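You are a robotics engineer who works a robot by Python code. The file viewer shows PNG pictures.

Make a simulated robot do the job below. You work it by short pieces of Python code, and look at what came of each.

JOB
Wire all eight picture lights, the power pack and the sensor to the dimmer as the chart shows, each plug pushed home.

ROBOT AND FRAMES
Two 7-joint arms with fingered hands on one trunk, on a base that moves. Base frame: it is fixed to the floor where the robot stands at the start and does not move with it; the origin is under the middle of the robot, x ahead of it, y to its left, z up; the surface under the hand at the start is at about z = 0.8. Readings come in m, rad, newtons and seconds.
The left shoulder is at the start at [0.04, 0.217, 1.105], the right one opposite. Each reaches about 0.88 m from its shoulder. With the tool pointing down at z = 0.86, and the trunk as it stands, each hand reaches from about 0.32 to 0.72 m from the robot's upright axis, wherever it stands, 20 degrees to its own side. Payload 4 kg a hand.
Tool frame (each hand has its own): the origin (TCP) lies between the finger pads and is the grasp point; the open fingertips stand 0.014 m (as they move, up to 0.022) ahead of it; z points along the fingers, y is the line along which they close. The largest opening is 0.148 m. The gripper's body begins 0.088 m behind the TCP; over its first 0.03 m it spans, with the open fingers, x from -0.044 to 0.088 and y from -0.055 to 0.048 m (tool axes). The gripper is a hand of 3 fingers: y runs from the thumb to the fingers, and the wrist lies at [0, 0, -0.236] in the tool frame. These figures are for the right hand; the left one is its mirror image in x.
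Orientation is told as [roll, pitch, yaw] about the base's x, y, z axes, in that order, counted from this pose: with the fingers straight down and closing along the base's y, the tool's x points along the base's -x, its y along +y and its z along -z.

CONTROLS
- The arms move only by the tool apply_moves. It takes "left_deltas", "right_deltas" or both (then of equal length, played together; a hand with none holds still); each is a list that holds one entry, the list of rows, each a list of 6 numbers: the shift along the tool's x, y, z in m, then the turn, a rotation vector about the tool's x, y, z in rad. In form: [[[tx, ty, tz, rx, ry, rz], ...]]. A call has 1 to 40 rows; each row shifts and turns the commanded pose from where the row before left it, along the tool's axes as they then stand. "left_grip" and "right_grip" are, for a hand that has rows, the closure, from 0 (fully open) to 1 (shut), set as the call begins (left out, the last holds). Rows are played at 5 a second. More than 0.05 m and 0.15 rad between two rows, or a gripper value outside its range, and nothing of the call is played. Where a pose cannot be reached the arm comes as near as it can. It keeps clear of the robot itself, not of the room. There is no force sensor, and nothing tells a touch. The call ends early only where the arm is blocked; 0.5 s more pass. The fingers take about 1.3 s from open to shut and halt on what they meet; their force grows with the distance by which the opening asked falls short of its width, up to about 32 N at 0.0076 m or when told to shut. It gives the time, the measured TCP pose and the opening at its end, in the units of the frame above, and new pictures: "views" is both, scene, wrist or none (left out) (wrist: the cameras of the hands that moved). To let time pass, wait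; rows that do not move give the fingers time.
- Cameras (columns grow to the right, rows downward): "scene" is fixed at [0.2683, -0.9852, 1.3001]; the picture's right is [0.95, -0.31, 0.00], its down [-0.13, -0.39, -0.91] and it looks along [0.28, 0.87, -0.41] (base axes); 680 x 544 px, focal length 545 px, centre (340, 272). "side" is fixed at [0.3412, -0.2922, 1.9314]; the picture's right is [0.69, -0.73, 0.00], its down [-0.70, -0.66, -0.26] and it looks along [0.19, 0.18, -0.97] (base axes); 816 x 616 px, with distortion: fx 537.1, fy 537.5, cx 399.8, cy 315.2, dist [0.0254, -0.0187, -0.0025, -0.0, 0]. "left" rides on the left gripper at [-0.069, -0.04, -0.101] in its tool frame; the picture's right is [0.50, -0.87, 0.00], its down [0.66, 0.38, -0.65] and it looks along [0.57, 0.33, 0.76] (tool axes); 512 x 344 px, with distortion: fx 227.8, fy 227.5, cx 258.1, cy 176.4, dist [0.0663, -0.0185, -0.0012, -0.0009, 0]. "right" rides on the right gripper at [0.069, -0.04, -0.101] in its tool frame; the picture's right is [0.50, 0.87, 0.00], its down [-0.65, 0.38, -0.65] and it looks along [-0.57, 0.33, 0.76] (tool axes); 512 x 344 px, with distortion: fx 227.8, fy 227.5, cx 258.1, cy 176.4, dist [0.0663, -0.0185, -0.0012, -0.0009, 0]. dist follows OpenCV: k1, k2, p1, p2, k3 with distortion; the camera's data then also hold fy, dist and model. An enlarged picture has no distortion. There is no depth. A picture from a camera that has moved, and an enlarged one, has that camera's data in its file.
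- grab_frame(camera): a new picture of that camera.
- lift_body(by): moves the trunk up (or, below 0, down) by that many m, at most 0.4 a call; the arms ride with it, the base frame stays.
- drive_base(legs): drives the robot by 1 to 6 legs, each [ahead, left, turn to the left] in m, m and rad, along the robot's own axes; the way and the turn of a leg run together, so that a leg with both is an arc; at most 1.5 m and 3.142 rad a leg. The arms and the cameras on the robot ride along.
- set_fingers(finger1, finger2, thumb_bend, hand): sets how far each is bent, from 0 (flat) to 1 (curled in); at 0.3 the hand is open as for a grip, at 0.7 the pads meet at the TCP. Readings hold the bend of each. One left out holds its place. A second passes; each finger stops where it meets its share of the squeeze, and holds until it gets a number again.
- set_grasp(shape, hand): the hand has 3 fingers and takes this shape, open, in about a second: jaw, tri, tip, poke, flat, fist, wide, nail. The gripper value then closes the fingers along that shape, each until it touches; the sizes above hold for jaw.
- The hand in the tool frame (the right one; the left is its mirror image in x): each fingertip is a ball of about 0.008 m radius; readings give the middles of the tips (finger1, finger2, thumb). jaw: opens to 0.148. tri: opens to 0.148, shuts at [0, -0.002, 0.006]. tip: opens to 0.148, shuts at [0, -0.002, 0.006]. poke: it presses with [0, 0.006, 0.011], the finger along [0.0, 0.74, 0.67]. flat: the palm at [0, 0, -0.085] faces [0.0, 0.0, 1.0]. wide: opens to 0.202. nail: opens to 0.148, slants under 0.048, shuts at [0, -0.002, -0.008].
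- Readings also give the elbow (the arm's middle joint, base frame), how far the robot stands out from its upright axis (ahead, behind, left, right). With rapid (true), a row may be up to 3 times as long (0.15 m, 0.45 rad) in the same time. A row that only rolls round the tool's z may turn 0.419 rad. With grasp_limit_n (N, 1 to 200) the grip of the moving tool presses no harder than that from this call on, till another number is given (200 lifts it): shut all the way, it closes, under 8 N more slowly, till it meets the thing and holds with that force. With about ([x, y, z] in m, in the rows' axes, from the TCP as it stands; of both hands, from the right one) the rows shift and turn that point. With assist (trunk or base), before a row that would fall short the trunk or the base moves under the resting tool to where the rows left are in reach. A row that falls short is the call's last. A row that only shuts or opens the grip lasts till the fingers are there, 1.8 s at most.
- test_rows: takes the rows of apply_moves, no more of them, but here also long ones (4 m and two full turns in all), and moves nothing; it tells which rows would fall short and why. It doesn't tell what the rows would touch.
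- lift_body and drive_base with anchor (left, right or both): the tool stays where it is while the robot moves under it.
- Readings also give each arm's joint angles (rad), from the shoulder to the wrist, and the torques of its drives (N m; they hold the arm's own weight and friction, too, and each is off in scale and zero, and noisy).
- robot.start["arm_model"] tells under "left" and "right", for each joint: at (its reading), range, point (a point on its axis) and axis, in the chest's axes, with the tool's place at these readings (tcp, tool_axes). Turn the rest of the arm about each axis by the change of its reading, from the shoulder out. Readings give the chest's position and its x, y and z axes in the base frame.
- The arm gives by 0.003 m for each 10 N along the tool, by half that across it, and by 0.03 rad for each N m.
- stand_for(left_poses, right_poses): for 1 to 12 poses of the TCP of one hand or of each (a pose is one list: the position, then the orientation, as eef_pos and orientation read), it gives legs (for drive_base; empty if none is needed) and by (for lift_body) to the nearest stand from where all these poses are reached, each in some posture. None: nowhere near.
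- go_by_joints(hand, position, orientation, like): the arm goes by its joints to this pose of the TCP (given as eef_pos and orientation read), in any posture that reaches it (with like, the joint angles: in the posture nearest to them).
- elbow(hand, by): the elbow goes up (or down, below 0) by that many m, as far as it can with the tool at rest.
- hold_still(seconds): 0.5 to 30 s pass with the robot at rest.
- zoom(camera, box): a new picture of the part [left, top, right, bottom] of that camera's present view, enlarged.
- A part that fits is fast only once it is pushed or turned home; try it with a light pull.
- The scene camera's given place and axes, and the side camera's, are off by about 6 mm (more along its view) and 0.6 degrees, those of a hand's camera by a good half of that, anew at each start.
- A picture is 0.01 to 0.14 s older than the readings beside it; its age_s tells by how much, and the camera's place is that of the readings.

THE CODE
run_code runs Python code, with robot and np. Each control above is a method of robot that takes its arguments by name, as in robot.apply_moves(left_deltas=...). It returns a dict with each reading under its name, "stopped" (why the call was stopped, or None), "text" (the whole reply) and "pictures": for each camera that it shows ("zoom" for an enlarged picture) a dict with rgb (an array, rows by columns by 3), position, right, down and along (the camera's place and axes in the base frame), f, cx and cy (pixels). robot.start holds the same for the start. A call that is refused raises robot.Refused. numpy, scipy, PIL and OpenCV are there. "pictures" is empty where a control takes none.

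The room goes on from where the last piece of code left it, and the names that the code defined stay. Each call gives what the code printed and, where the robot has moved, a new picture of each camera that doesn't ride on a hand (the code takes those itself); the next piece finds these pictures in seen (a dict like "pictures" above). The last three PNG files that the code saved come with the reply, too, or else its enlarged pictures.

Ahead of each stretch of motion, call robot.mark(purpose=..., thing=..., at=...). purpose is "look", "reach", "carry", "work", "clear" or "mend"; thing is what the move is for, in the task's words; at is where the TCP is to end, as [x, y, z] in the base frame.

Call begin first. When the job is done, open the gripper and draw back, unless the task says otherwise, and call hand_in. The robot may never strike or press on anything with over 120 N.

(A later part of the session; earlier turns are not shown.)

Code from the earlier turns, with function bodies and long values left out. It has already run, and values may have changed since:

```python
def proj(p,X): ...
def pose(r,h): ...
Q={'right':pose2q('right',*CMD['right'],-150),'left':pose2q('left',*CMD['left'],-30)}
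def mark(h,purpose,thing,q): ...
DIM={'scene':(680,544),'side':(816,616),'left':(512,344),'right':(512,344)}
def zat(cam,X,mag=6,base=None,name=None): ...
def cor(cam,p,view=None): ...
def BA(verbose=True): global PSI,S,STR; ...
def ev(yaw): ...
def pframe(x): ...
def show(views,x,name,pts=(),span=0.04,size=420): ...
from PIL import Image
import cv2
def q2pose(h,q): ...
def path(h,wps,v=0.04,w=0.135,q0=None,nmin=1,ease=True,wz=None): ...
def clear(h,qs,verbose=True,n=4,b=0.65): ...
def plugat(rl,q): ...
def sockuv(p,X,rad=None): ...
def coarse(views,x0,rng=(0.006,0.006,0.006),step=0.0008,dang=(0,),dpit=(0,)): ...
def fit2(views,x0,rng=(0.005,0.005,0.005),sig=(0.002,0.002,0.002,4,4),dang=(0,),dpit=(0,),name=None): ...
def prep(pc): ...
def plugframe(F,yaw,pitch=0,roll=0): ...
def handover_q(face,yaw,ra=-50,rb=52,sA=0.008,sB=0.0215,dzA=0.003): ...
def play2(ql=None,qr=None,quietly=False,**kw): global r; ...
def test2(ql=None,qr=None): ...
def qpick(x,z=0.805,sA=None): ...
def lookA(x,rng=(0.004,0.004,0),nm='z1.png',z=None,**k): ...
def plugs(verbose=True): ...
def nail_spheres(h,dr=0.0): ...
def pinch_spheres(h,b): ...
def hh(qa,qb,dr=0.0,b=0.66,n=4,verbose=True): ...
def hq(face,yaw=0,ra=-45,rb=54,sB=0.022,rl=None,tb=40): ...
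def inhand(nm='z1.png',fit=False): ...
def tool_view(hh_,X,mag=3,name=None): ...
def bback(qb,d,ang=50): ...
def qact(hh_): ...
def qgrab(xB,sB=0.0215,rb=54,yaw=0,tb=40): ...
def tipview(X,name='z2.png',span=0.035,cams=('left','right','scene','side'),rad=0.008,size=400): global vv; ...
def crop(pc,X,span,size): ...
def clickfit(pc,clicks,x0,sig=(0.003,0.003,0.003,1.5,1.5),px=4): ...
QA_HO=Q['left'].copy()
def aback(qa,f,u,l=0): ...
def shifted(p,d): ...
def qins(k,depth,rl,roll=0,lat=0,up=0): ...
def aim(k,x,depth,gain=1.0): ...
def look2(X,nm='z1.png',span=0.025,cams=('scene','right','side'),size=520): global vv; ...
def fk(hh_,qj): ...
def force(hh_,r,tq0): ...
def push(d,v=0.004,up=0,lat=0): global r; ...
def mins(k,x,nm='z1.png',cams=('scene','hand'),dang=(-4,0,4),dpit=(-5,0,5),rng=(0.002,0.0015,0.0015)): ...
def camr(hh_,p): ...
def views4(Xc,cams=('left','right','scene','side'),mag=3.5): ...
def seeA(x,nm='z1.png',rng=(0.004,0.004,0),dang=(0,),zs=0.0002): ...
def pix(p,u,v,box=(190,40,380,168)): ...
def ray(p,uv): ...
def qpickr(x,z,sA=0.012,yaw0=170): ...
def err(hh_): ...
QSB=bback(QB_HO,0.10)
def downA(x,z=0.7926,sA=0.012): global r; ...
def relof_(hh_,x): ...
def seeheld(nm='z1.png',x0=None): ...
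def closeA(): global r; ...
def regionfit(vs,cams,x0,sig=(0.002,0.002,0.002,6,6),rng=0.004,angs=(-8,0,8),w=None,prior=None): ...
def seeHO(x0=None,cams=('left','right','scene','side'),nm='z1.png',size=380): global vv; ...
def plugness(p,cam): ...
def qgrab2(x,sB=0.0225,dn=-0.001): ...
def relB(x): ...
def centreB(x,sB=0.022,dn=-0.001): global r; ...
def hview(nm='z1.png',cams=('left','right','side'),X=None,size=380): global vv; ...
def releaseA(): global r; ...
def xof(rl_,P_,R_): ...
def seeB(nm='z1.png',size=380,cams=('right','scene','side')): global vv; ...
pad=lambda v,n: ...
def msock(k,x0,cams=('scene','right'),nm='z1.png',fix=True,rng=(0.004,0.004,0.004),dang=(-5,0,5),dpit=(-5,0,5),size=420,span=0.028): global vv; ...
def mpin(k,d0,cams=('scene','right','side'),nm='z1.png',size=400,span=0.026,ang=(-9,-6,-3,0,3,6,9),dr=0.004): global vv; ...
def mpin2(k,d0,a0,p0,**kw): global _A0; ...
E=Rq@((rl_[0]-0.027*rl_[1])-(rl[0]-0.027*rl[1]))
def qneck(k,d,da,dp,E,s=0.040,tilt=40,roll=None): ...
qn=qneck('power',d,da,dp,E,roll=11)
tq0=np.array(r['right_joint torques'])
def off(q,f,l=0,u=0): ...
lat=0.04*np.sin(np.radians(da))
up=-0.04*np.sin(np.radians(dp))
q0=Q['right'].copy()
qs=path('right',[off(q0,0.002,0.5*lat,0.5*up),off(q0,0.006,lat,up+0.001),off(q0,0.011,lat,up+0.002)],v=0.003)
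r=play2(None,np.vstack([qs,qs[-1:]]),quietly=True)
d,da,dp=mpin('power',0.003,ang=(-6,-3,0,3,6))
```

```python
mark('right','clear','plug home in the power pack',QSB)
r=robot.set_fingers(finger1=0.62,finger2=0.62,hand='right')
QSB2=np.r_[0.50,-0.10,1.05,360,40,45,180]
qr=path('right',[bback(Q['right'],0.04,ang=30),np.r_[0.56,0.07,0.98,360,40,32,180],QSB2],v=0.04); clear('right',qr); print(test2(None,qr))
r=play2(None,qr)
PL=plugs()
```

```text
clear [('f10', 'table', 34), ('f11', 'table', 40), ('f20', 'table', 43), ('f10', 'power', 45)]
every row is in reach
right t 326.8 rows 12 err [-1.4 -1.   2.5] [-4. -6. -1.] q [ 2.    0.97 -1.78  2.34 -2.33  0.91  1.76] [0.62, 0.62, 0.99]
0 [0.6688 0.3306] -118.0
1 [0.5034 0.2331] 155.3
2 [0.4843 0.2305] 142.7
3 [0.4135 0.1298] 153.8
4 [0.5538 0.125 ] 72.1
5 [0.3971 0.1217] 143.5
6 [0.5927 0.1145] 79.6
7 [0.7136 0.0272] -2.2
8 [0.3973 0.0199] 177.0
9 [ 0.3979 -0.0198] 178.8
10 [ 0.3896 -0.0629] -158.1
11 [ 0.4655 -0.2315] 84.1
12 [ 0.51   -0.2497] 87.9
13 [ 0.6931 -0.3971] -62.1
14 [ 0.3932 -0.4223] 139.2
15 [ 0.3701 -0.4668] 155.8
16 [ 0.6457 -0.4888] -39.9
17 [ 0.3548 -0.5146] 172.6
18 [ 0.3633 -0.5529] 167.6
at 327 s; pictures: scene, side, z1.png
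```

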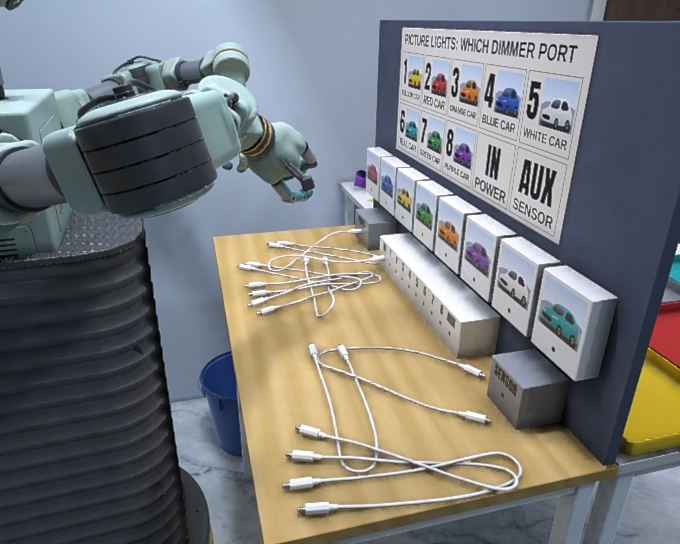

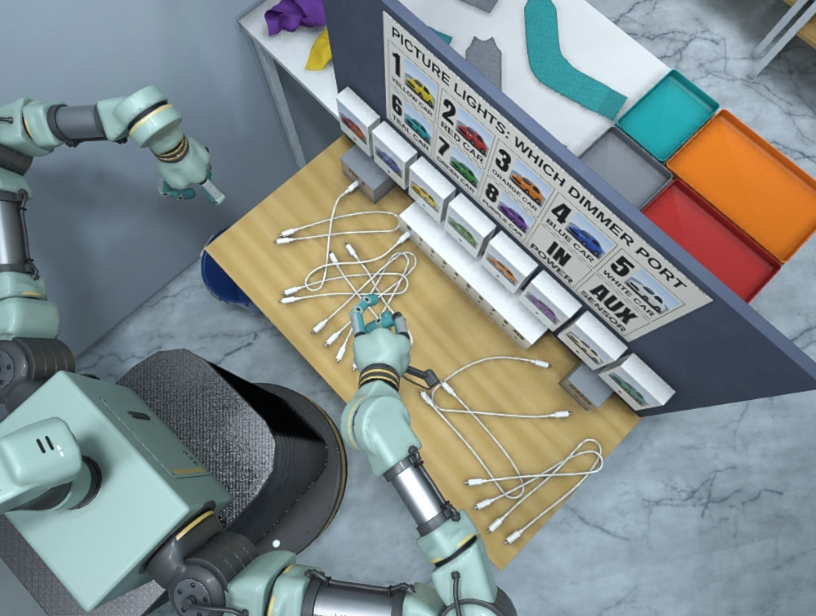

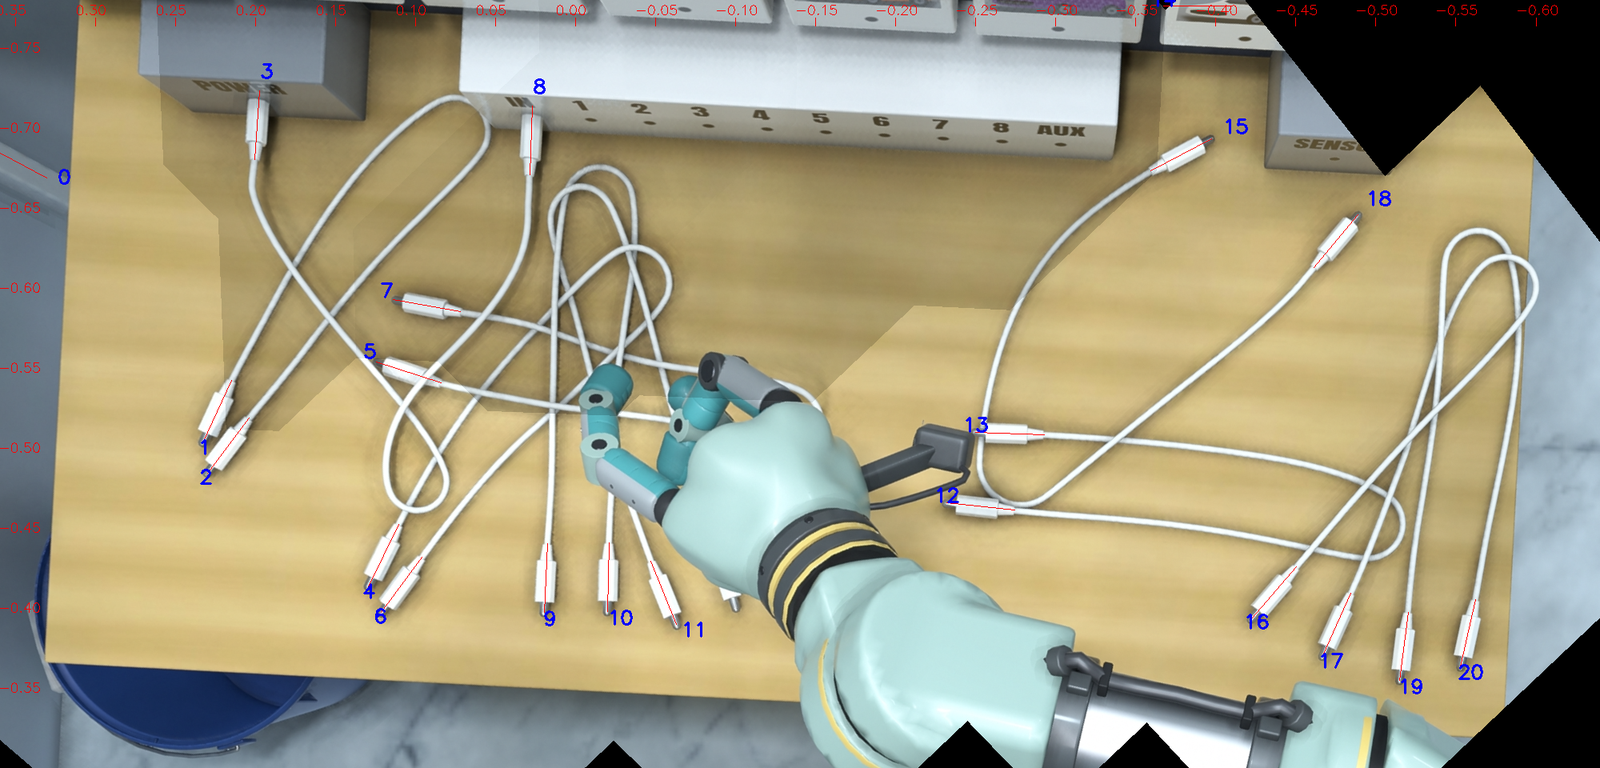

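```python
def foot(q,dr=0.007):
    P_,R_=q2pose('left',q); return [(P_+R_@(u*(0.0155+dr)+[0,0,-0.008]),P_+R_@(u*(0.037+dr)+[0,0,-0.01])) for u in (np.array([-0.866,0.5,0]),np.array([0.866,0.5,0]),np.array([0,-1.,0]))]
def localmap(c,half=0.08,qs=(),nm='z1.png',size=640,cam='side',z=0.804,ret=False):
    X=np.r_[c[:2],z]
    p=cor(cam,zat(cam,X,min(6,0.9*DIM[cam][1]/(2.9*half*537/1.2)))) if cam=='side' else camr(cam,zat(cam,X,1.01))
    g=np.linspace(half,-half,size); W=np.stack(np.broadcast_arrays(c[0]+g[:,None],c[1]+g[None],z),-1); uv=proj(p,W.reshape(-1,3)).reshape(size,size,2).astype(np.float32)
    im=cv2.remap(np.ascontiguousarray(p['rgb']),uv[...,0],uv[...,1],cv2.INTER_CUBIC); k=size/(2*half); px=lambda P:(int((c[1]+half-P[1])*k),int((c[0]+half-P[0])*k))
    for q,col in zip(qs,((255,0,0),(0,0,255),(0,160,0))):
        for a,b in foot(q):
            m=np.zeros((size,size),np.uint8); cv2.line(m,px(a),px(b),1,int(0.017*k)); cs,_=cv2.findContours(m,cv2.RETR_EXTERNAL,cv2.CHAIN_APPROX_NONE); cv2.drawContours(im,cs,-1,col,1)
    for v in np.arange(np.ceil((c[1]-half)/0.02)*0.02,c[1]+half,0.02): cv2.putText(im,'%.2f'%v,(px([0,v])[0]-16,12),0,0.4,(200,0,0),1); cv2.line(im,(px([0,v])[0],14),(px([0,v])[0],20),(200,0,0))
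    for v in np.arange(np.ceil((c[0]-half)/0.02)*0.02,c[0]+half,0.02): cv2.putText(im,'%.2f'%v,(8,px([v,0])[1]+4),0,0.4,(200,0,0),1); cv2.line(im,(0,px([v,0])[1]),(6,px([v,0])[1]),(200,0,0))
    if ret: return im
    Image.fromarray(im).save(nm)
B2=PL[2].copy(); B1=PL[1].copy()
def fwd(q,f,l=0,u=0): o=q.copy(); o[:3]+=f*ev(q[3]-90)+l*ev(q[3])+[0,0,u]; return o
qg=qpickr(B2,0.7926,0.0135); localmap(qg,0.09,[fwd(qg,0.022,0.002),qg])
```

```text
at 327 s; pictures: z1.png
```

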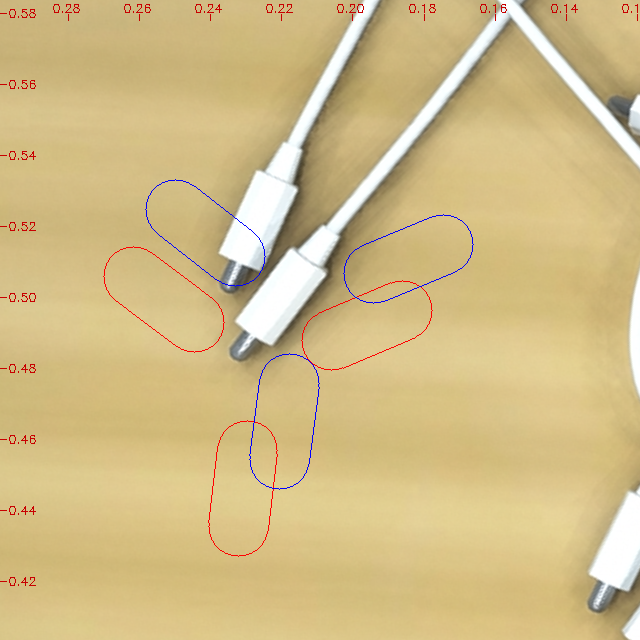

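```python
EA=np.array([-0.0033,0.0007,0,0,0,0,0])   # real minus commanded, left, in the fixed cameras' frame
q1=fwd(qg,0.022,0.003)-EA; q1[2]=0.812
ql=path('left',[q1+np.r_[0,0.005,0.035,-2,0,0,0],q1],v=0.035); mark('left','reach','plug for dimmer port 2',qg)
r=play2(ql,None,quietly=True)
xr=seeA(B2+[0.003,0.002,0,0,0]); print((xr-B2).round(4),err('left').round(4))
e=err('left'); e[2]=0; qg=qpickr(xr,0.7926,0.0135,Q['left'][3])-e
tq=np.array(r['left_joint torques'])
ql=path('left',[fwd(qg,0.022,0.0035,0.006),fwd(qg,0.019,0.0035,0.0012),fwd(qg,0.006,0.003,0.0012),fwd(qg,0,0.002,0)],v=0.007)
r=play2(np.vstack([ql,ql[-1:]]),None,quietly=True); print(len(ql),force('left',r,tq),r['left_eef_pos'],r['left_fingertips'])
xr=seeA(xr,dang=(-6,-3,0,3,6)); a=relof_('left',xr); print((a[0]*1000).round(1),a[1].round(3))
tv=tool_view('left',[-0.002,-0.004,-0.006],2.2,'z2.png')
```

```text
[ 0.0017  0.0019 -0.      0.0401 -0.0086] [-0.0004  0.0012  0.0018  0.      0.      0.      0.    ]
7 [ 0.1 -0.1 -0.3] [0.5003, 0.2157, 0.8014] [[-0.0184, 0.0111, -0.0086], [0.0185, 0.0107, -0.0087], [-0.0002, -0.0219, -0.008]]
[-19.8  -2.9  -5.3] [-1.    -0.009 -0.001]
at 332 s; pictures: scene, side, z1.png, z2.png
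```

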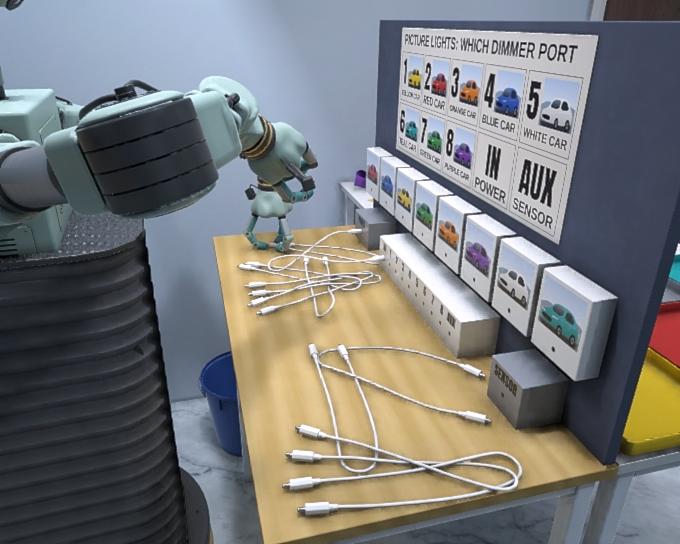

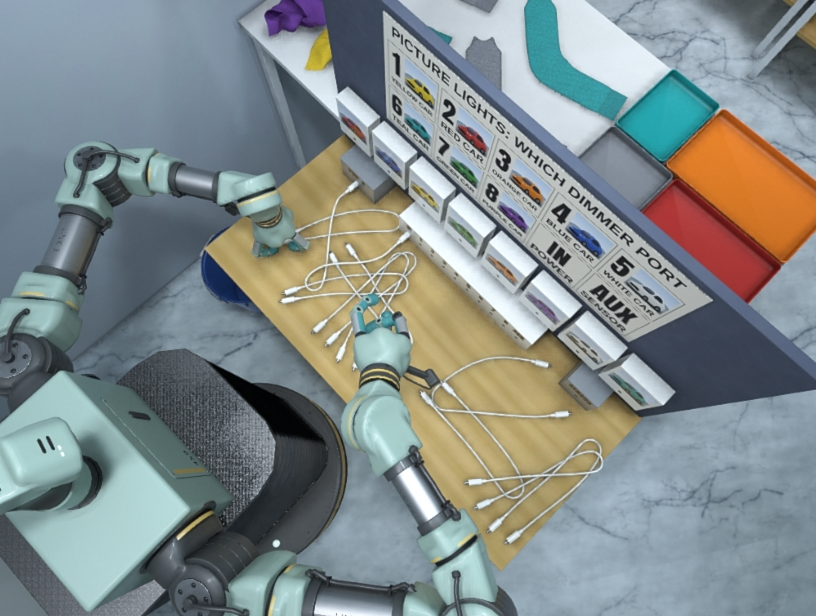

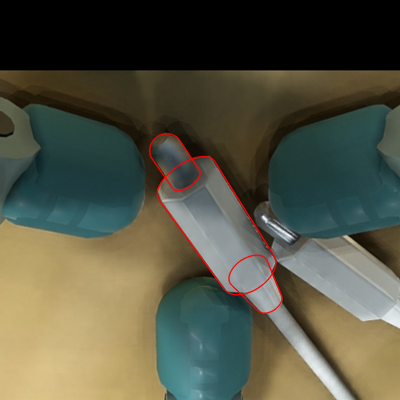

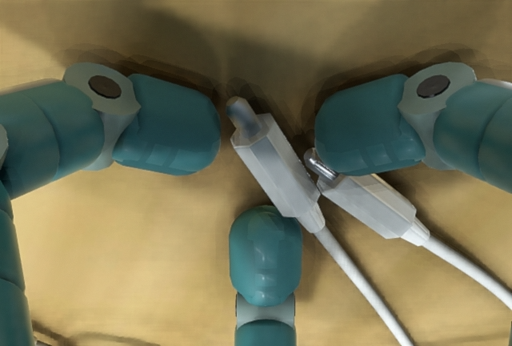

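```python
q=Q['left'].copy()
ql=[fwd(q,-0.006,0.001,0.0008),fwd(q,-0.013,0.001,0.0008),fwd(q,-0.013,0.0,0.0008),fwd(q,-0.006,0,0.0008),fwd(q,-0.0003,0.0,-0.0008),fwd(q,-0.0003,0,-0.0008)]
r=play2(ql,None,quietly=True); print(force('left',r,tq),r['left_eef_pos'])
xr=seeA(xr,dang=(-6,-3,0,3,6)); a=relof_('left',xr); print((a[0]*1000).round(1),a[1].round(3))
```

```text
[-0.4 -0.   0.4] [0.4998, 0.2156, 0.8003]
[-20.4  -3.3  -6.4] [-1.    -0.007 -0.001]
at 333 s; pictures: scene, side, z1.png
```

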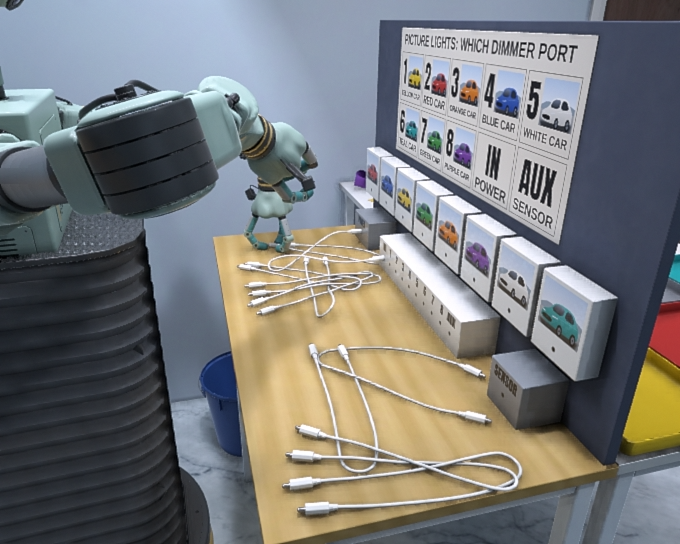

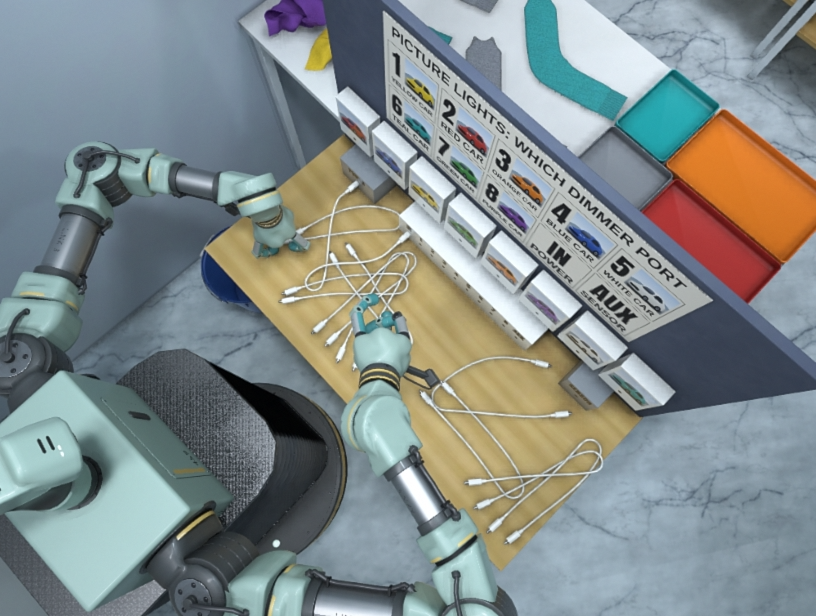

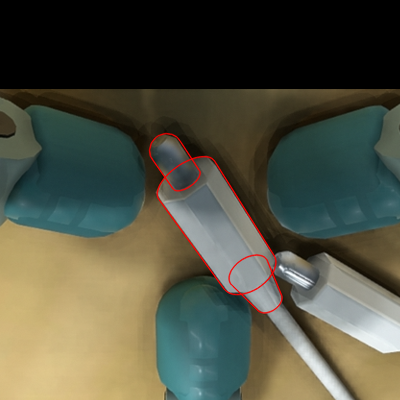

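```python
r=play2([fwd(Q['left'],0,0,-0.0007)],None,quietly=True); print(force('left',r,tq),r['left_eef_pos'])
RLA=(np.array([-0.0195,-0.004,-0.0058]),np.array([-1.,0,0]))
def seeheld(nm='z1.png',x0=None):
    P_,R_=pose(r,'left'); rl0=RLA if x0 is None else x0
    p=camr('left',zat('left',P_+R_@np.array([-0.002,-0.004,-0.006]),3.5))
    T=R_@np.diag([-1,1,-1.]); o=dict(p); o['position']=T.T@(p['position']-P_)
    for k in ('right','down','along'): o[k]=T.T@p[k]
    xt=np.r_[rl0[0]*[-1,1,-1],0,0]
    y,s=regionfit([o],['left'],xt,sig=(0.003,0.0015,0.0007,8,3),rng=0.003,angs=(-7,0,7)); show([o],y,nm,span=0.032,size=360)
    rl_=(y[:3]*[-1,1,-1],pframe(y)[1][:,0]*[-1,1,-1]); print('held: score',round(s),'ball',(rl_[0]*1000).round(1),'yaw %.1f pitch %.1f'%(y[3],y[4]),r['left_fingertips']); return rl_
rlA=closeA()
```

```text
[-0.  -0.3 -0.1] [0.4998, 0.2158, 0.8002]
334.7 [[-0.0128, 0.0082, -0.0091], [0.0132, 0.0081, -0.0093], [-0.0003, -0.017, -0.0081]]
held: score 37 ball [-20.1  -4.9  -5.6] yaw -0.8 pitch -0.1 [[-0.0118, 0.008, -0.0087], [0.0131, 0.0085, -0.0091], [-0.0003, -0.017, -0.0081]]
at 336 s; pictures: scene, side, z1.png
```

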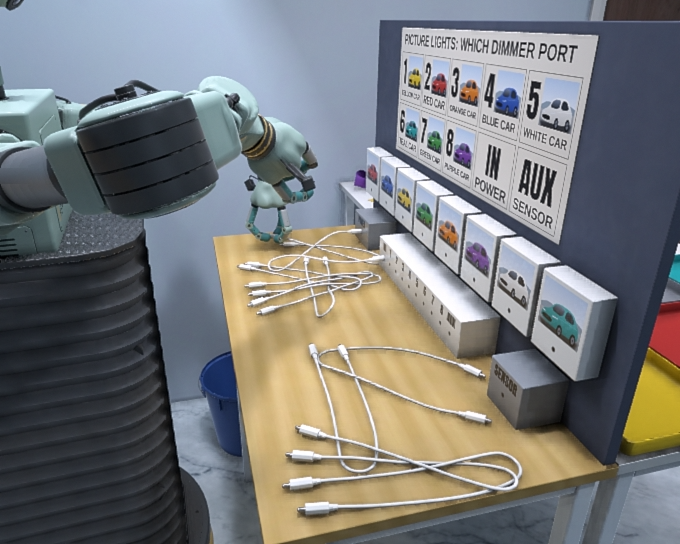

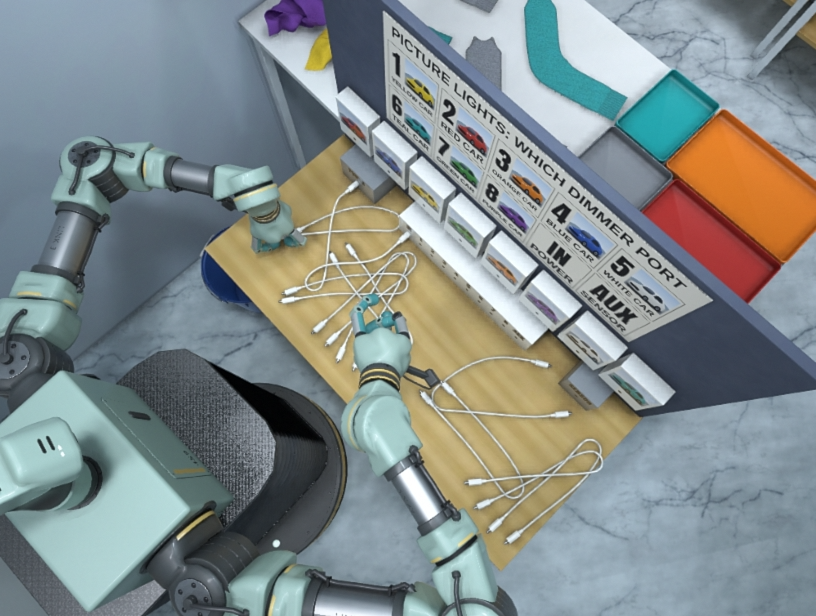

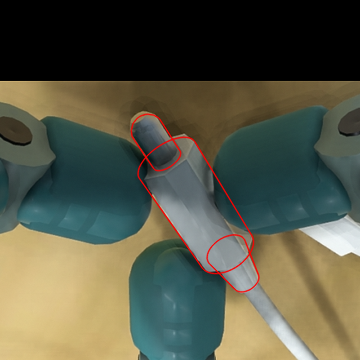

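```python
def carryA(thing,mid=None,qa=None,v=0.03,w=0.12,qsb=None):
    global r
    qa=QA_HO if qa is None else qa; q=Q['left']; qsb=QSB if qsb is None else qsb
    if mid is None: mid=np.r_[q[:2]+0.55*(qa[:2]-q[:2]),qa[2]-0.035,q[3]+0.55*(qa[3]-q[3]),-20,0,0]
    mark('left','carry',thing,qa)
    ql=path('left',[q+np.r_[0.06*(qa[:2]-q[:2]),0.055,0.05*(qa[3]-q[3]),0,0,0],mid,qa],v=v,w=w)
    qr=path('right',[qsb],nmin=max(3,len(ql)-3)) if np.abs(qsb-Q['right']).max()>1e-4 else None
    qrr=pad(qr,len(ql)) if qr is not None else [Q['right']]*len(ql)
    c=hh(ql,qrr,b=0.62,verbose=False); t=test2(ql,qr); print(len(ql),'clear',round(c,3),t[:200])
    if c<0.01 or 'every row' not in t: return False
    r=play2(ql,qr,quietly=True); print(r['time_s'],r['left_fingertips']); return True
if carryA('plug for dimmer port 2 to the right hand'): xB=seeHO()
```

```text
24 clear 0.03 every row is in reach
341.4 [[-0.0112, 0.0064, -0.008], [0.0094, 0.006, -0.0095], [-0.0004, -0.0147, -0.0098]]
plug [ 0.6001  0.0778  1.0292  1.201  13.0736] score -14 in left [-18.6  -4.7  -2.9] [-0.97  0.17  0.15]
at 343 s; pictures: scene, side, z1.png
```

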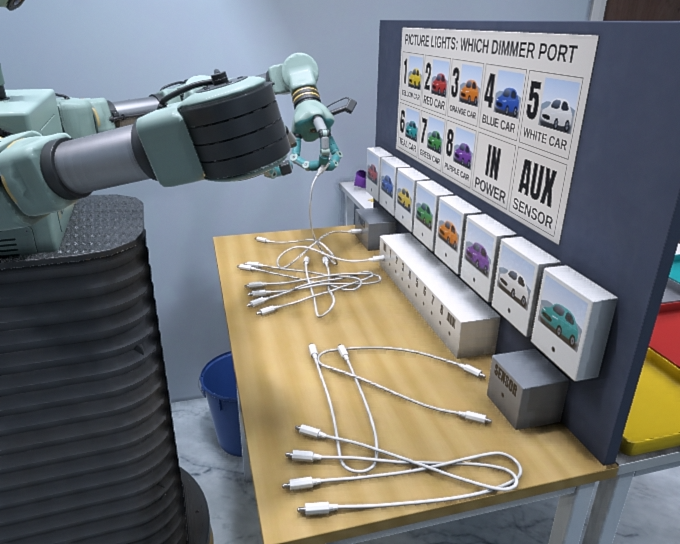

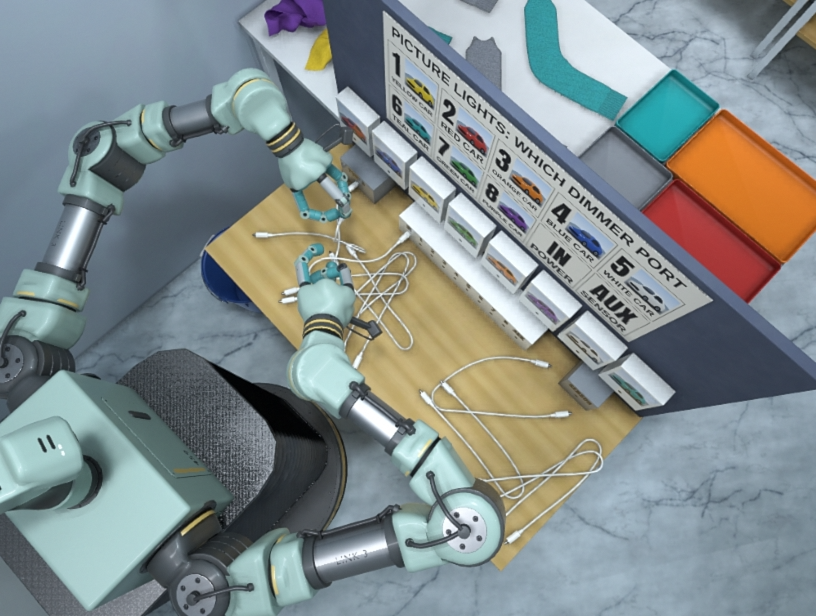

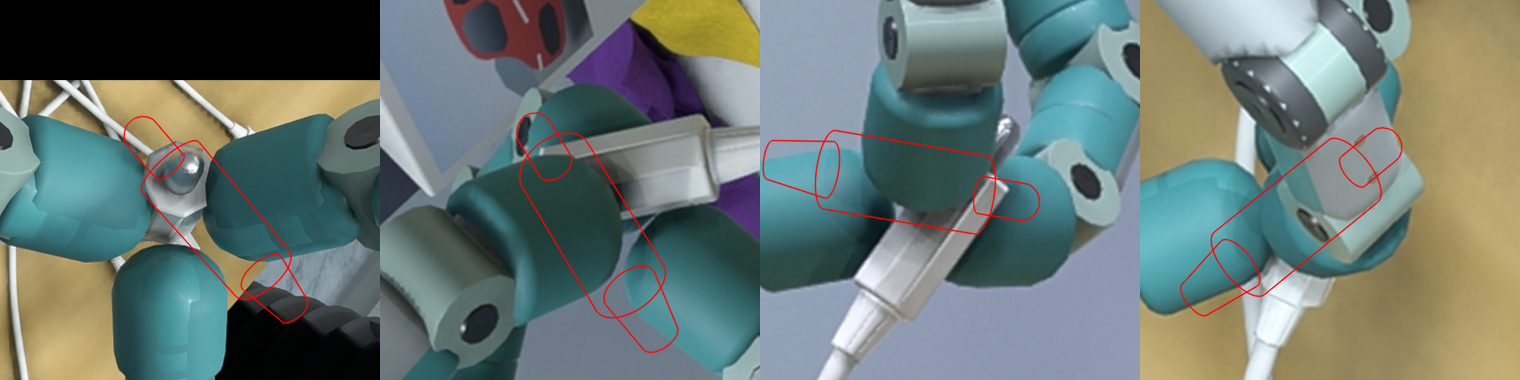

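```python
PL=plugs(); zat('scene',np.array([0.55,0.13,0.88]),3,name='z2.png');
```

```text
0 [0.4622 0.2789] 132.7
1 [0.4132 0.1305] 150.3
2 [0.5523 0.1297] 80.4
3 [0.3969 0.1218] 143.5
4 [0.5936 0.1144] 78.0
5 [0.7135 0.0271] -2.3
6 [ 0.4003 -0.0999] -161.7
7 [ 0.5099 -0.2496] 88.1
8 [ 0.6932 -0.3971] -62.1
9 [ 0.3848 -0.4782] -61.7
10 [ 0.646  -0.4892] -40.1
11 [ 0.3633 -0.5529] 167.6
at 352 s; pictures: z1.png, z2.png
```

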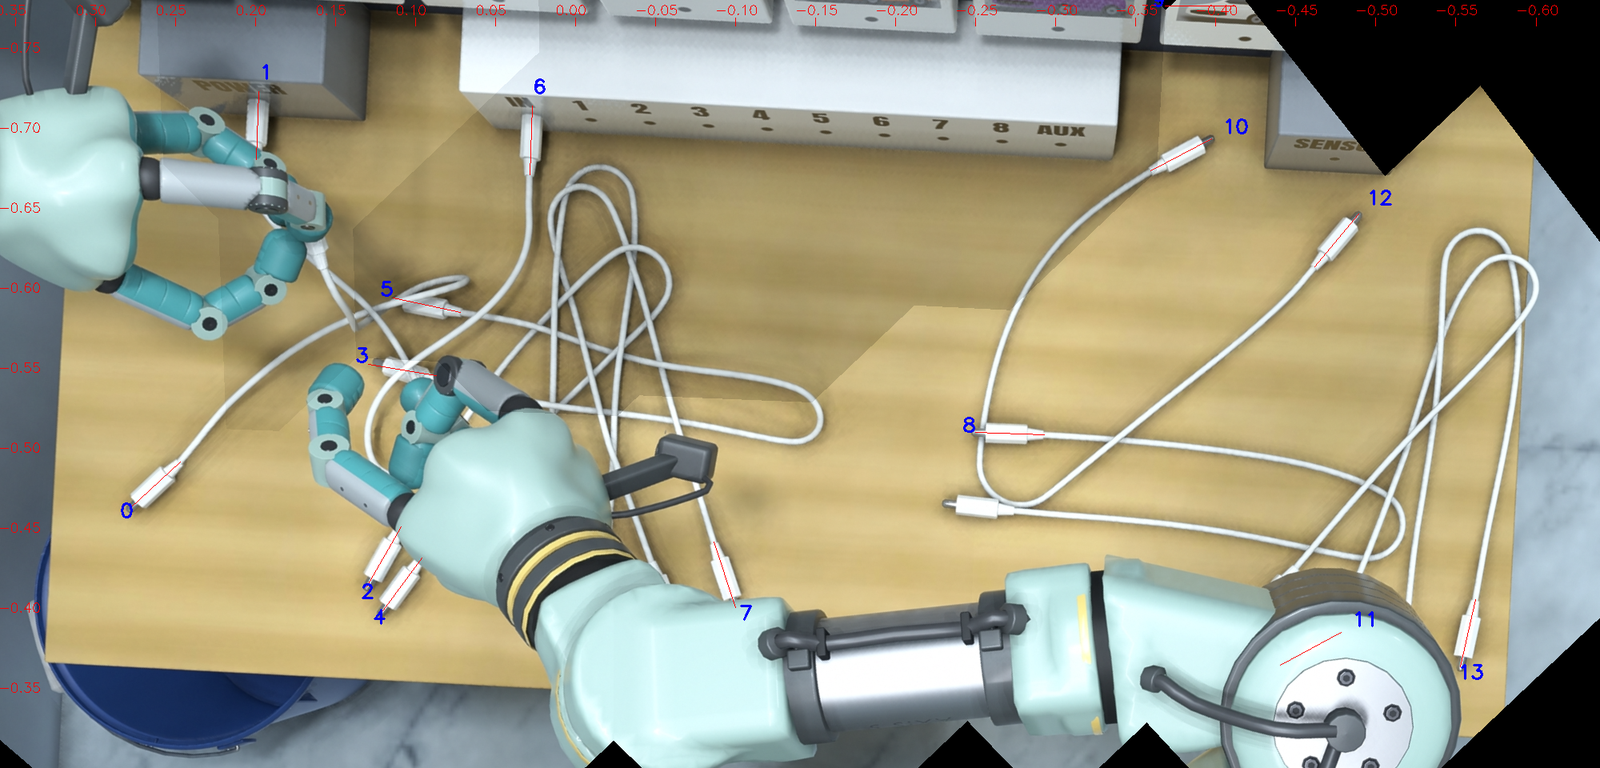

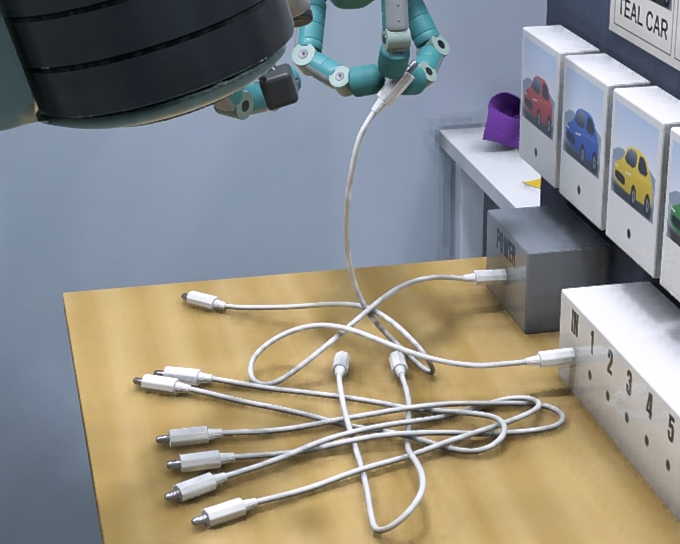

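```python
qd=np.r_[0.425,0.195,0.7926+0.013,248,0,0,0]
mark('left','mend','plug for dimmer port 2, set down to regrip',qd)
ql=path('left',[np.r_[0.51,0.15,0.97,170,-15,0,0],qd+np.r_[0.012,-0.003,0.05,-8,0,0,0],qd],v=0.03,w=0.13)
print(len(ql),hh(ql,[Q['right']]*len(ql),b=0.62),test2(ql,None)[:200])
```

```text
[]
24 0.03 every row is in reach
at 352 s; pictures: scene, side
```

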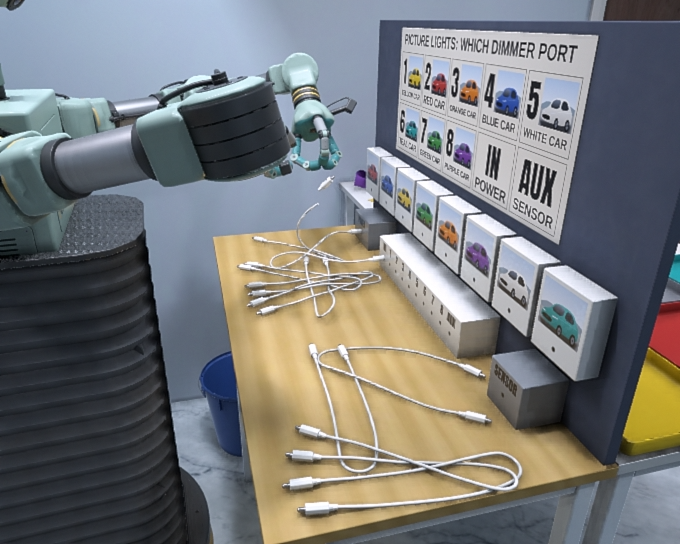

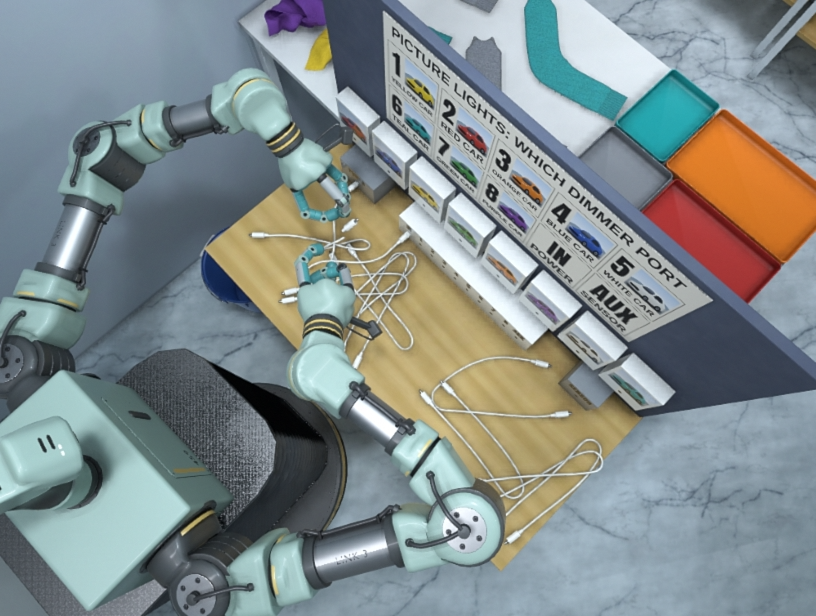

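```python
r=robot.hold_still(seconds=1.0); print(r['left_fingertips'])
PL=plugs(); zat('scene',np.array([0.56,0.08,0.84]),3,name='z2.png');
```

```text
[[-0.0056, 0.0042, -0.0071], [0.0064, 0.0025, -0.0084], [0.0001, -0.0079, -0.0069]]
0 [0.4566 0.2857] 119.2
1 [0.4132 0.131 ] 146.0
2 [0.5535 0.1306] 76.5
3 [0.3969 0.1218] 143.5
4 [0.5937 0.1148] 78.4
5 [0.7136 0.0271] -2.3
6 [ 0.4004 -0.0999] -161.6
7 [ 0.5099 -0.2496] 88.1
8 [ 0.6931 -0.397 ] -62.1
9 [ 0.3852 -0.4778] -60.2
10 [ 0.646  -0.4892] -40.1
11 [ 0.3633 -0.5529] 167.7
at 354 s; pictures: scene, side, z1.png, z2.png
```

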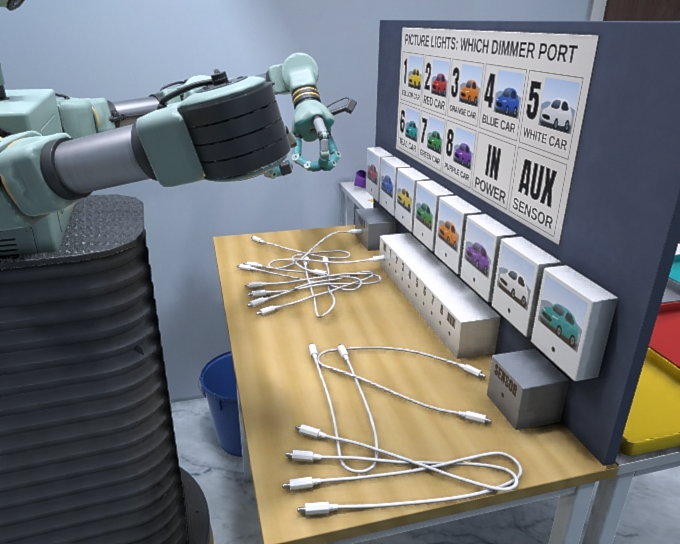

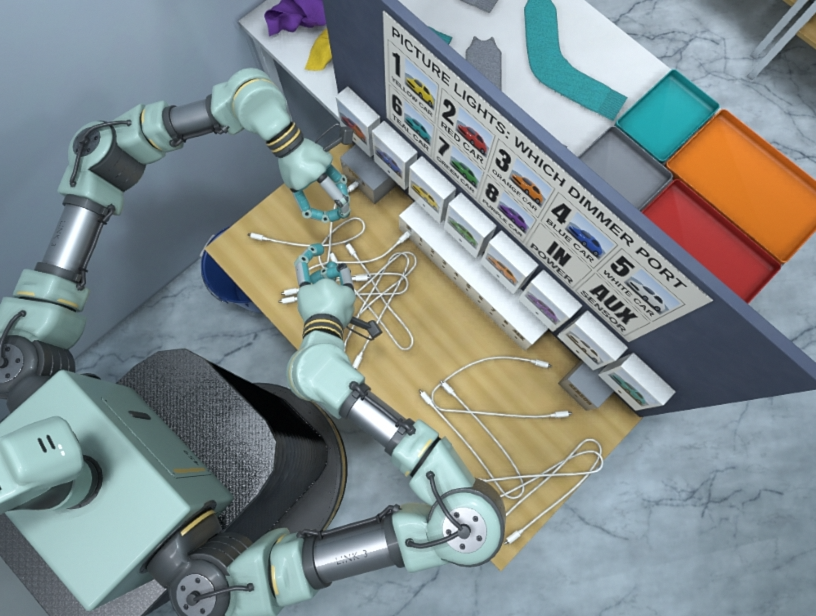

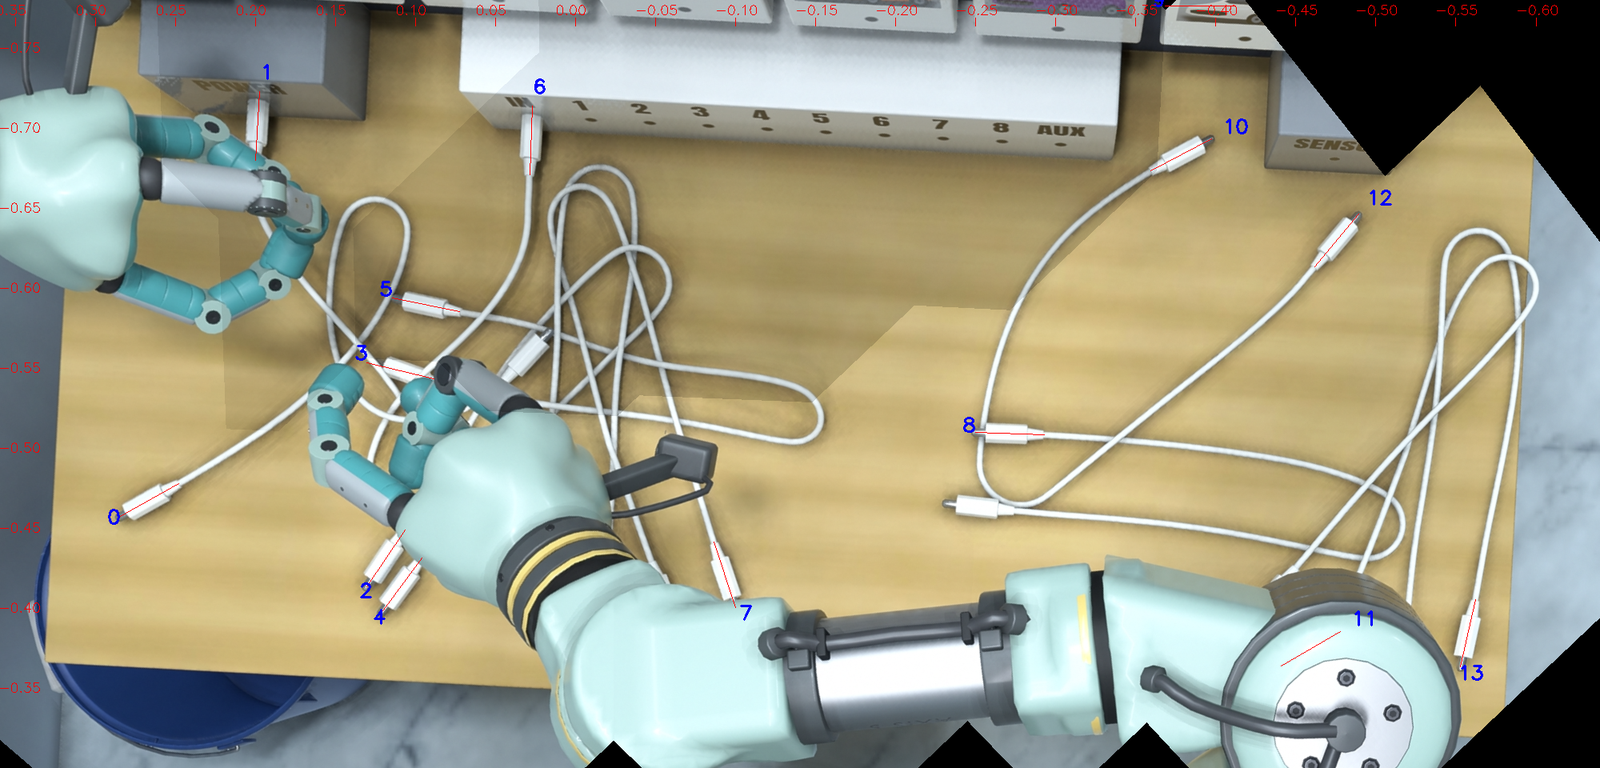

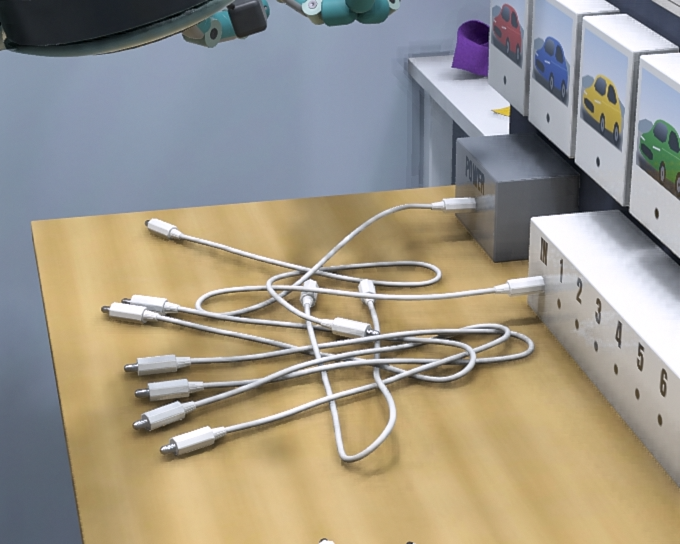

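```python
X=np.array([0.555,0.03,0.808])
ims=[crop(p,X,0.06,520)['rgb'] for p in (cor('scene',zat('scene',X,6)),cor('side',zat('side',X,6)),camr('left',zat('left',X,3)))]
Image.fromarray(np.hstack(ims)).save('z1.png')
vv=[cor('scene',zat('scene',X,6)),cor('side',zat('side',X,6))]
x=fit2(vv,np.r_[0.5715,0.0135,0.809,-42,0],(0.004,0.004,0.004),dang=(-5,0,5),dpit=(-8,0,8)); show(vv,x,'z2.png',span=0.04,size=400); B2=x
```

```text
plug [0.5721 0.015  0.8104] yaw -42.7 pitch 0.4 sd [0.5 0.5 0.6 1.3 1.4] n [(64, 0.16), (67, 0.19)]
at 354 s; pictures: z1.png, z2.png
```

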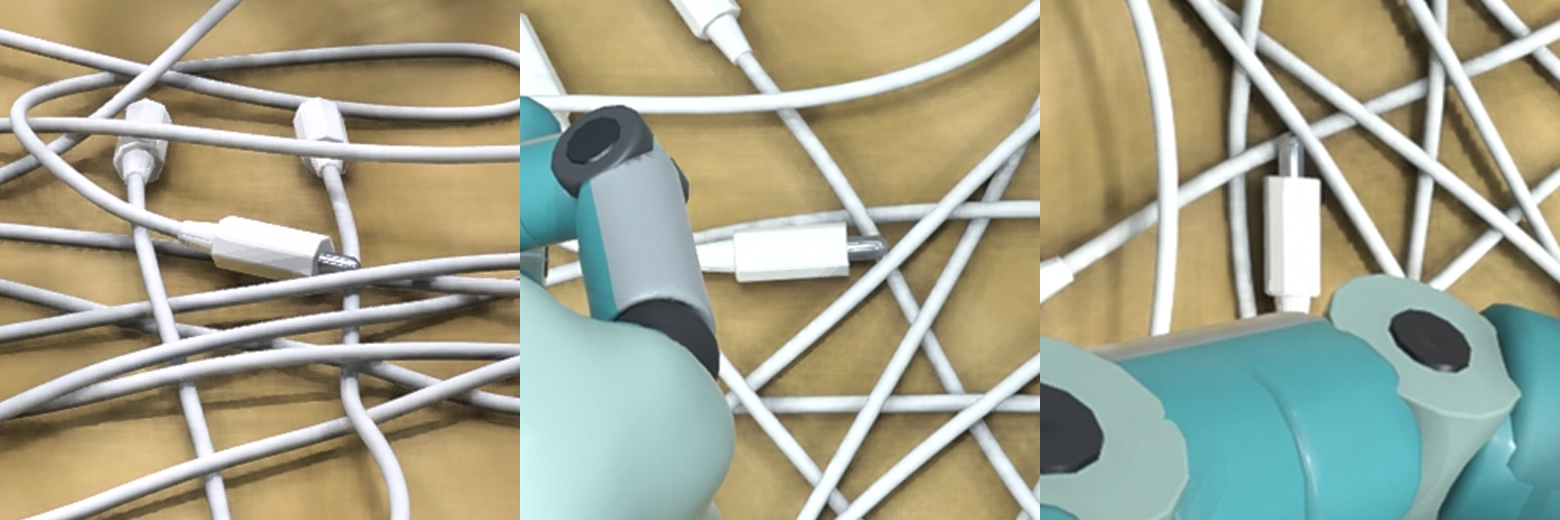

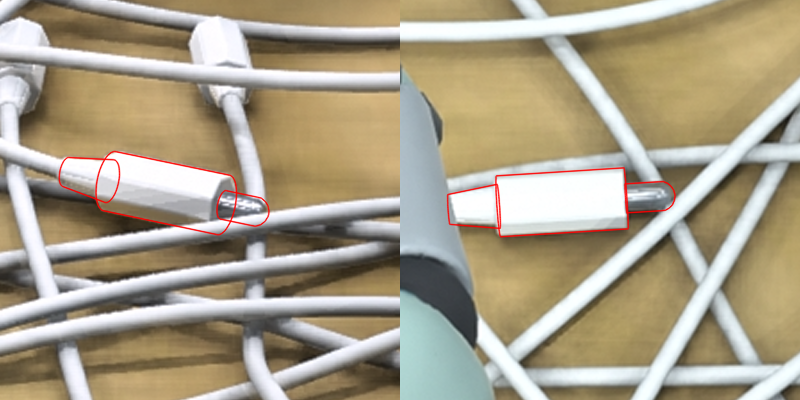

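```python
for t in (20,25,30):
    a=np.radians(t); dv=np.array([0,-np.cos(a),np.sin(a)]); rl_t=(np.array([0,0.0058,0.008])+0.0265*dv,dv)
    for ro in (0,10):
        print(t,ro,end=' '); clear('right',[qins('2',0.002,rl_t,ro)],n=4)
o,G=pframe(B2)
qg=np.r_[o-(0.0068+0.021)*G[:,0],360+B2[3],27,0,180]; qg[2]=0.8104; print(qg); clear('right',[qg],b=0.63)
qr=path('right',[bback(qg,0.09,ang=20),bback(qg,0.025,ang=15),qg]); print(test2(None,qr)[:200])
```

```text
20 0 clear [('thumbk', 'dimmer', 9), ('f10', 'dimmer', 25), ('f20', 'dimmer', 25), ('f10', 'table', 29)]
20 10 clear [('thumbk', 'dimmer', 8), ('f10', 'dimmer', 25), ('f20', 'dimmer', 25), ('f10', 'table', 25)]
25 0 clear [('thumbk', 'dimmer', 12), ('f10', 'dimmer', 25), ('f20', 'dimmer', 25), ('f10', 'table', 28)]
25 10 clear [('thumbk', 'dimmer', 12), ('f10', 'table', 24), ('f10', 'dimmer', 25), ('f20', 'dimmer', 25)]
30 0 clear [('thumbk', 'dimmer', 16), ('f10', 'dimmer', 26), ('f20', 'dimmer', 26), ('f10', 'table', 27)]
30 10 clear [('thumbk', 'dimmer', 16), ('f10', 'table', 23), ('f10', 'dimmer', 26), ('f20', 'dimmer', 26)]
[  0.5517   0.0339   0.8104 317.3461  27.       0.     180.    ]
clear [('f10', 'table', 5), ('f20', 'table', 5), ('f11', 'table', 18), ('f21', 'table', 18)]
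every row is in reach
at 354 s; pictures: scene, side
```

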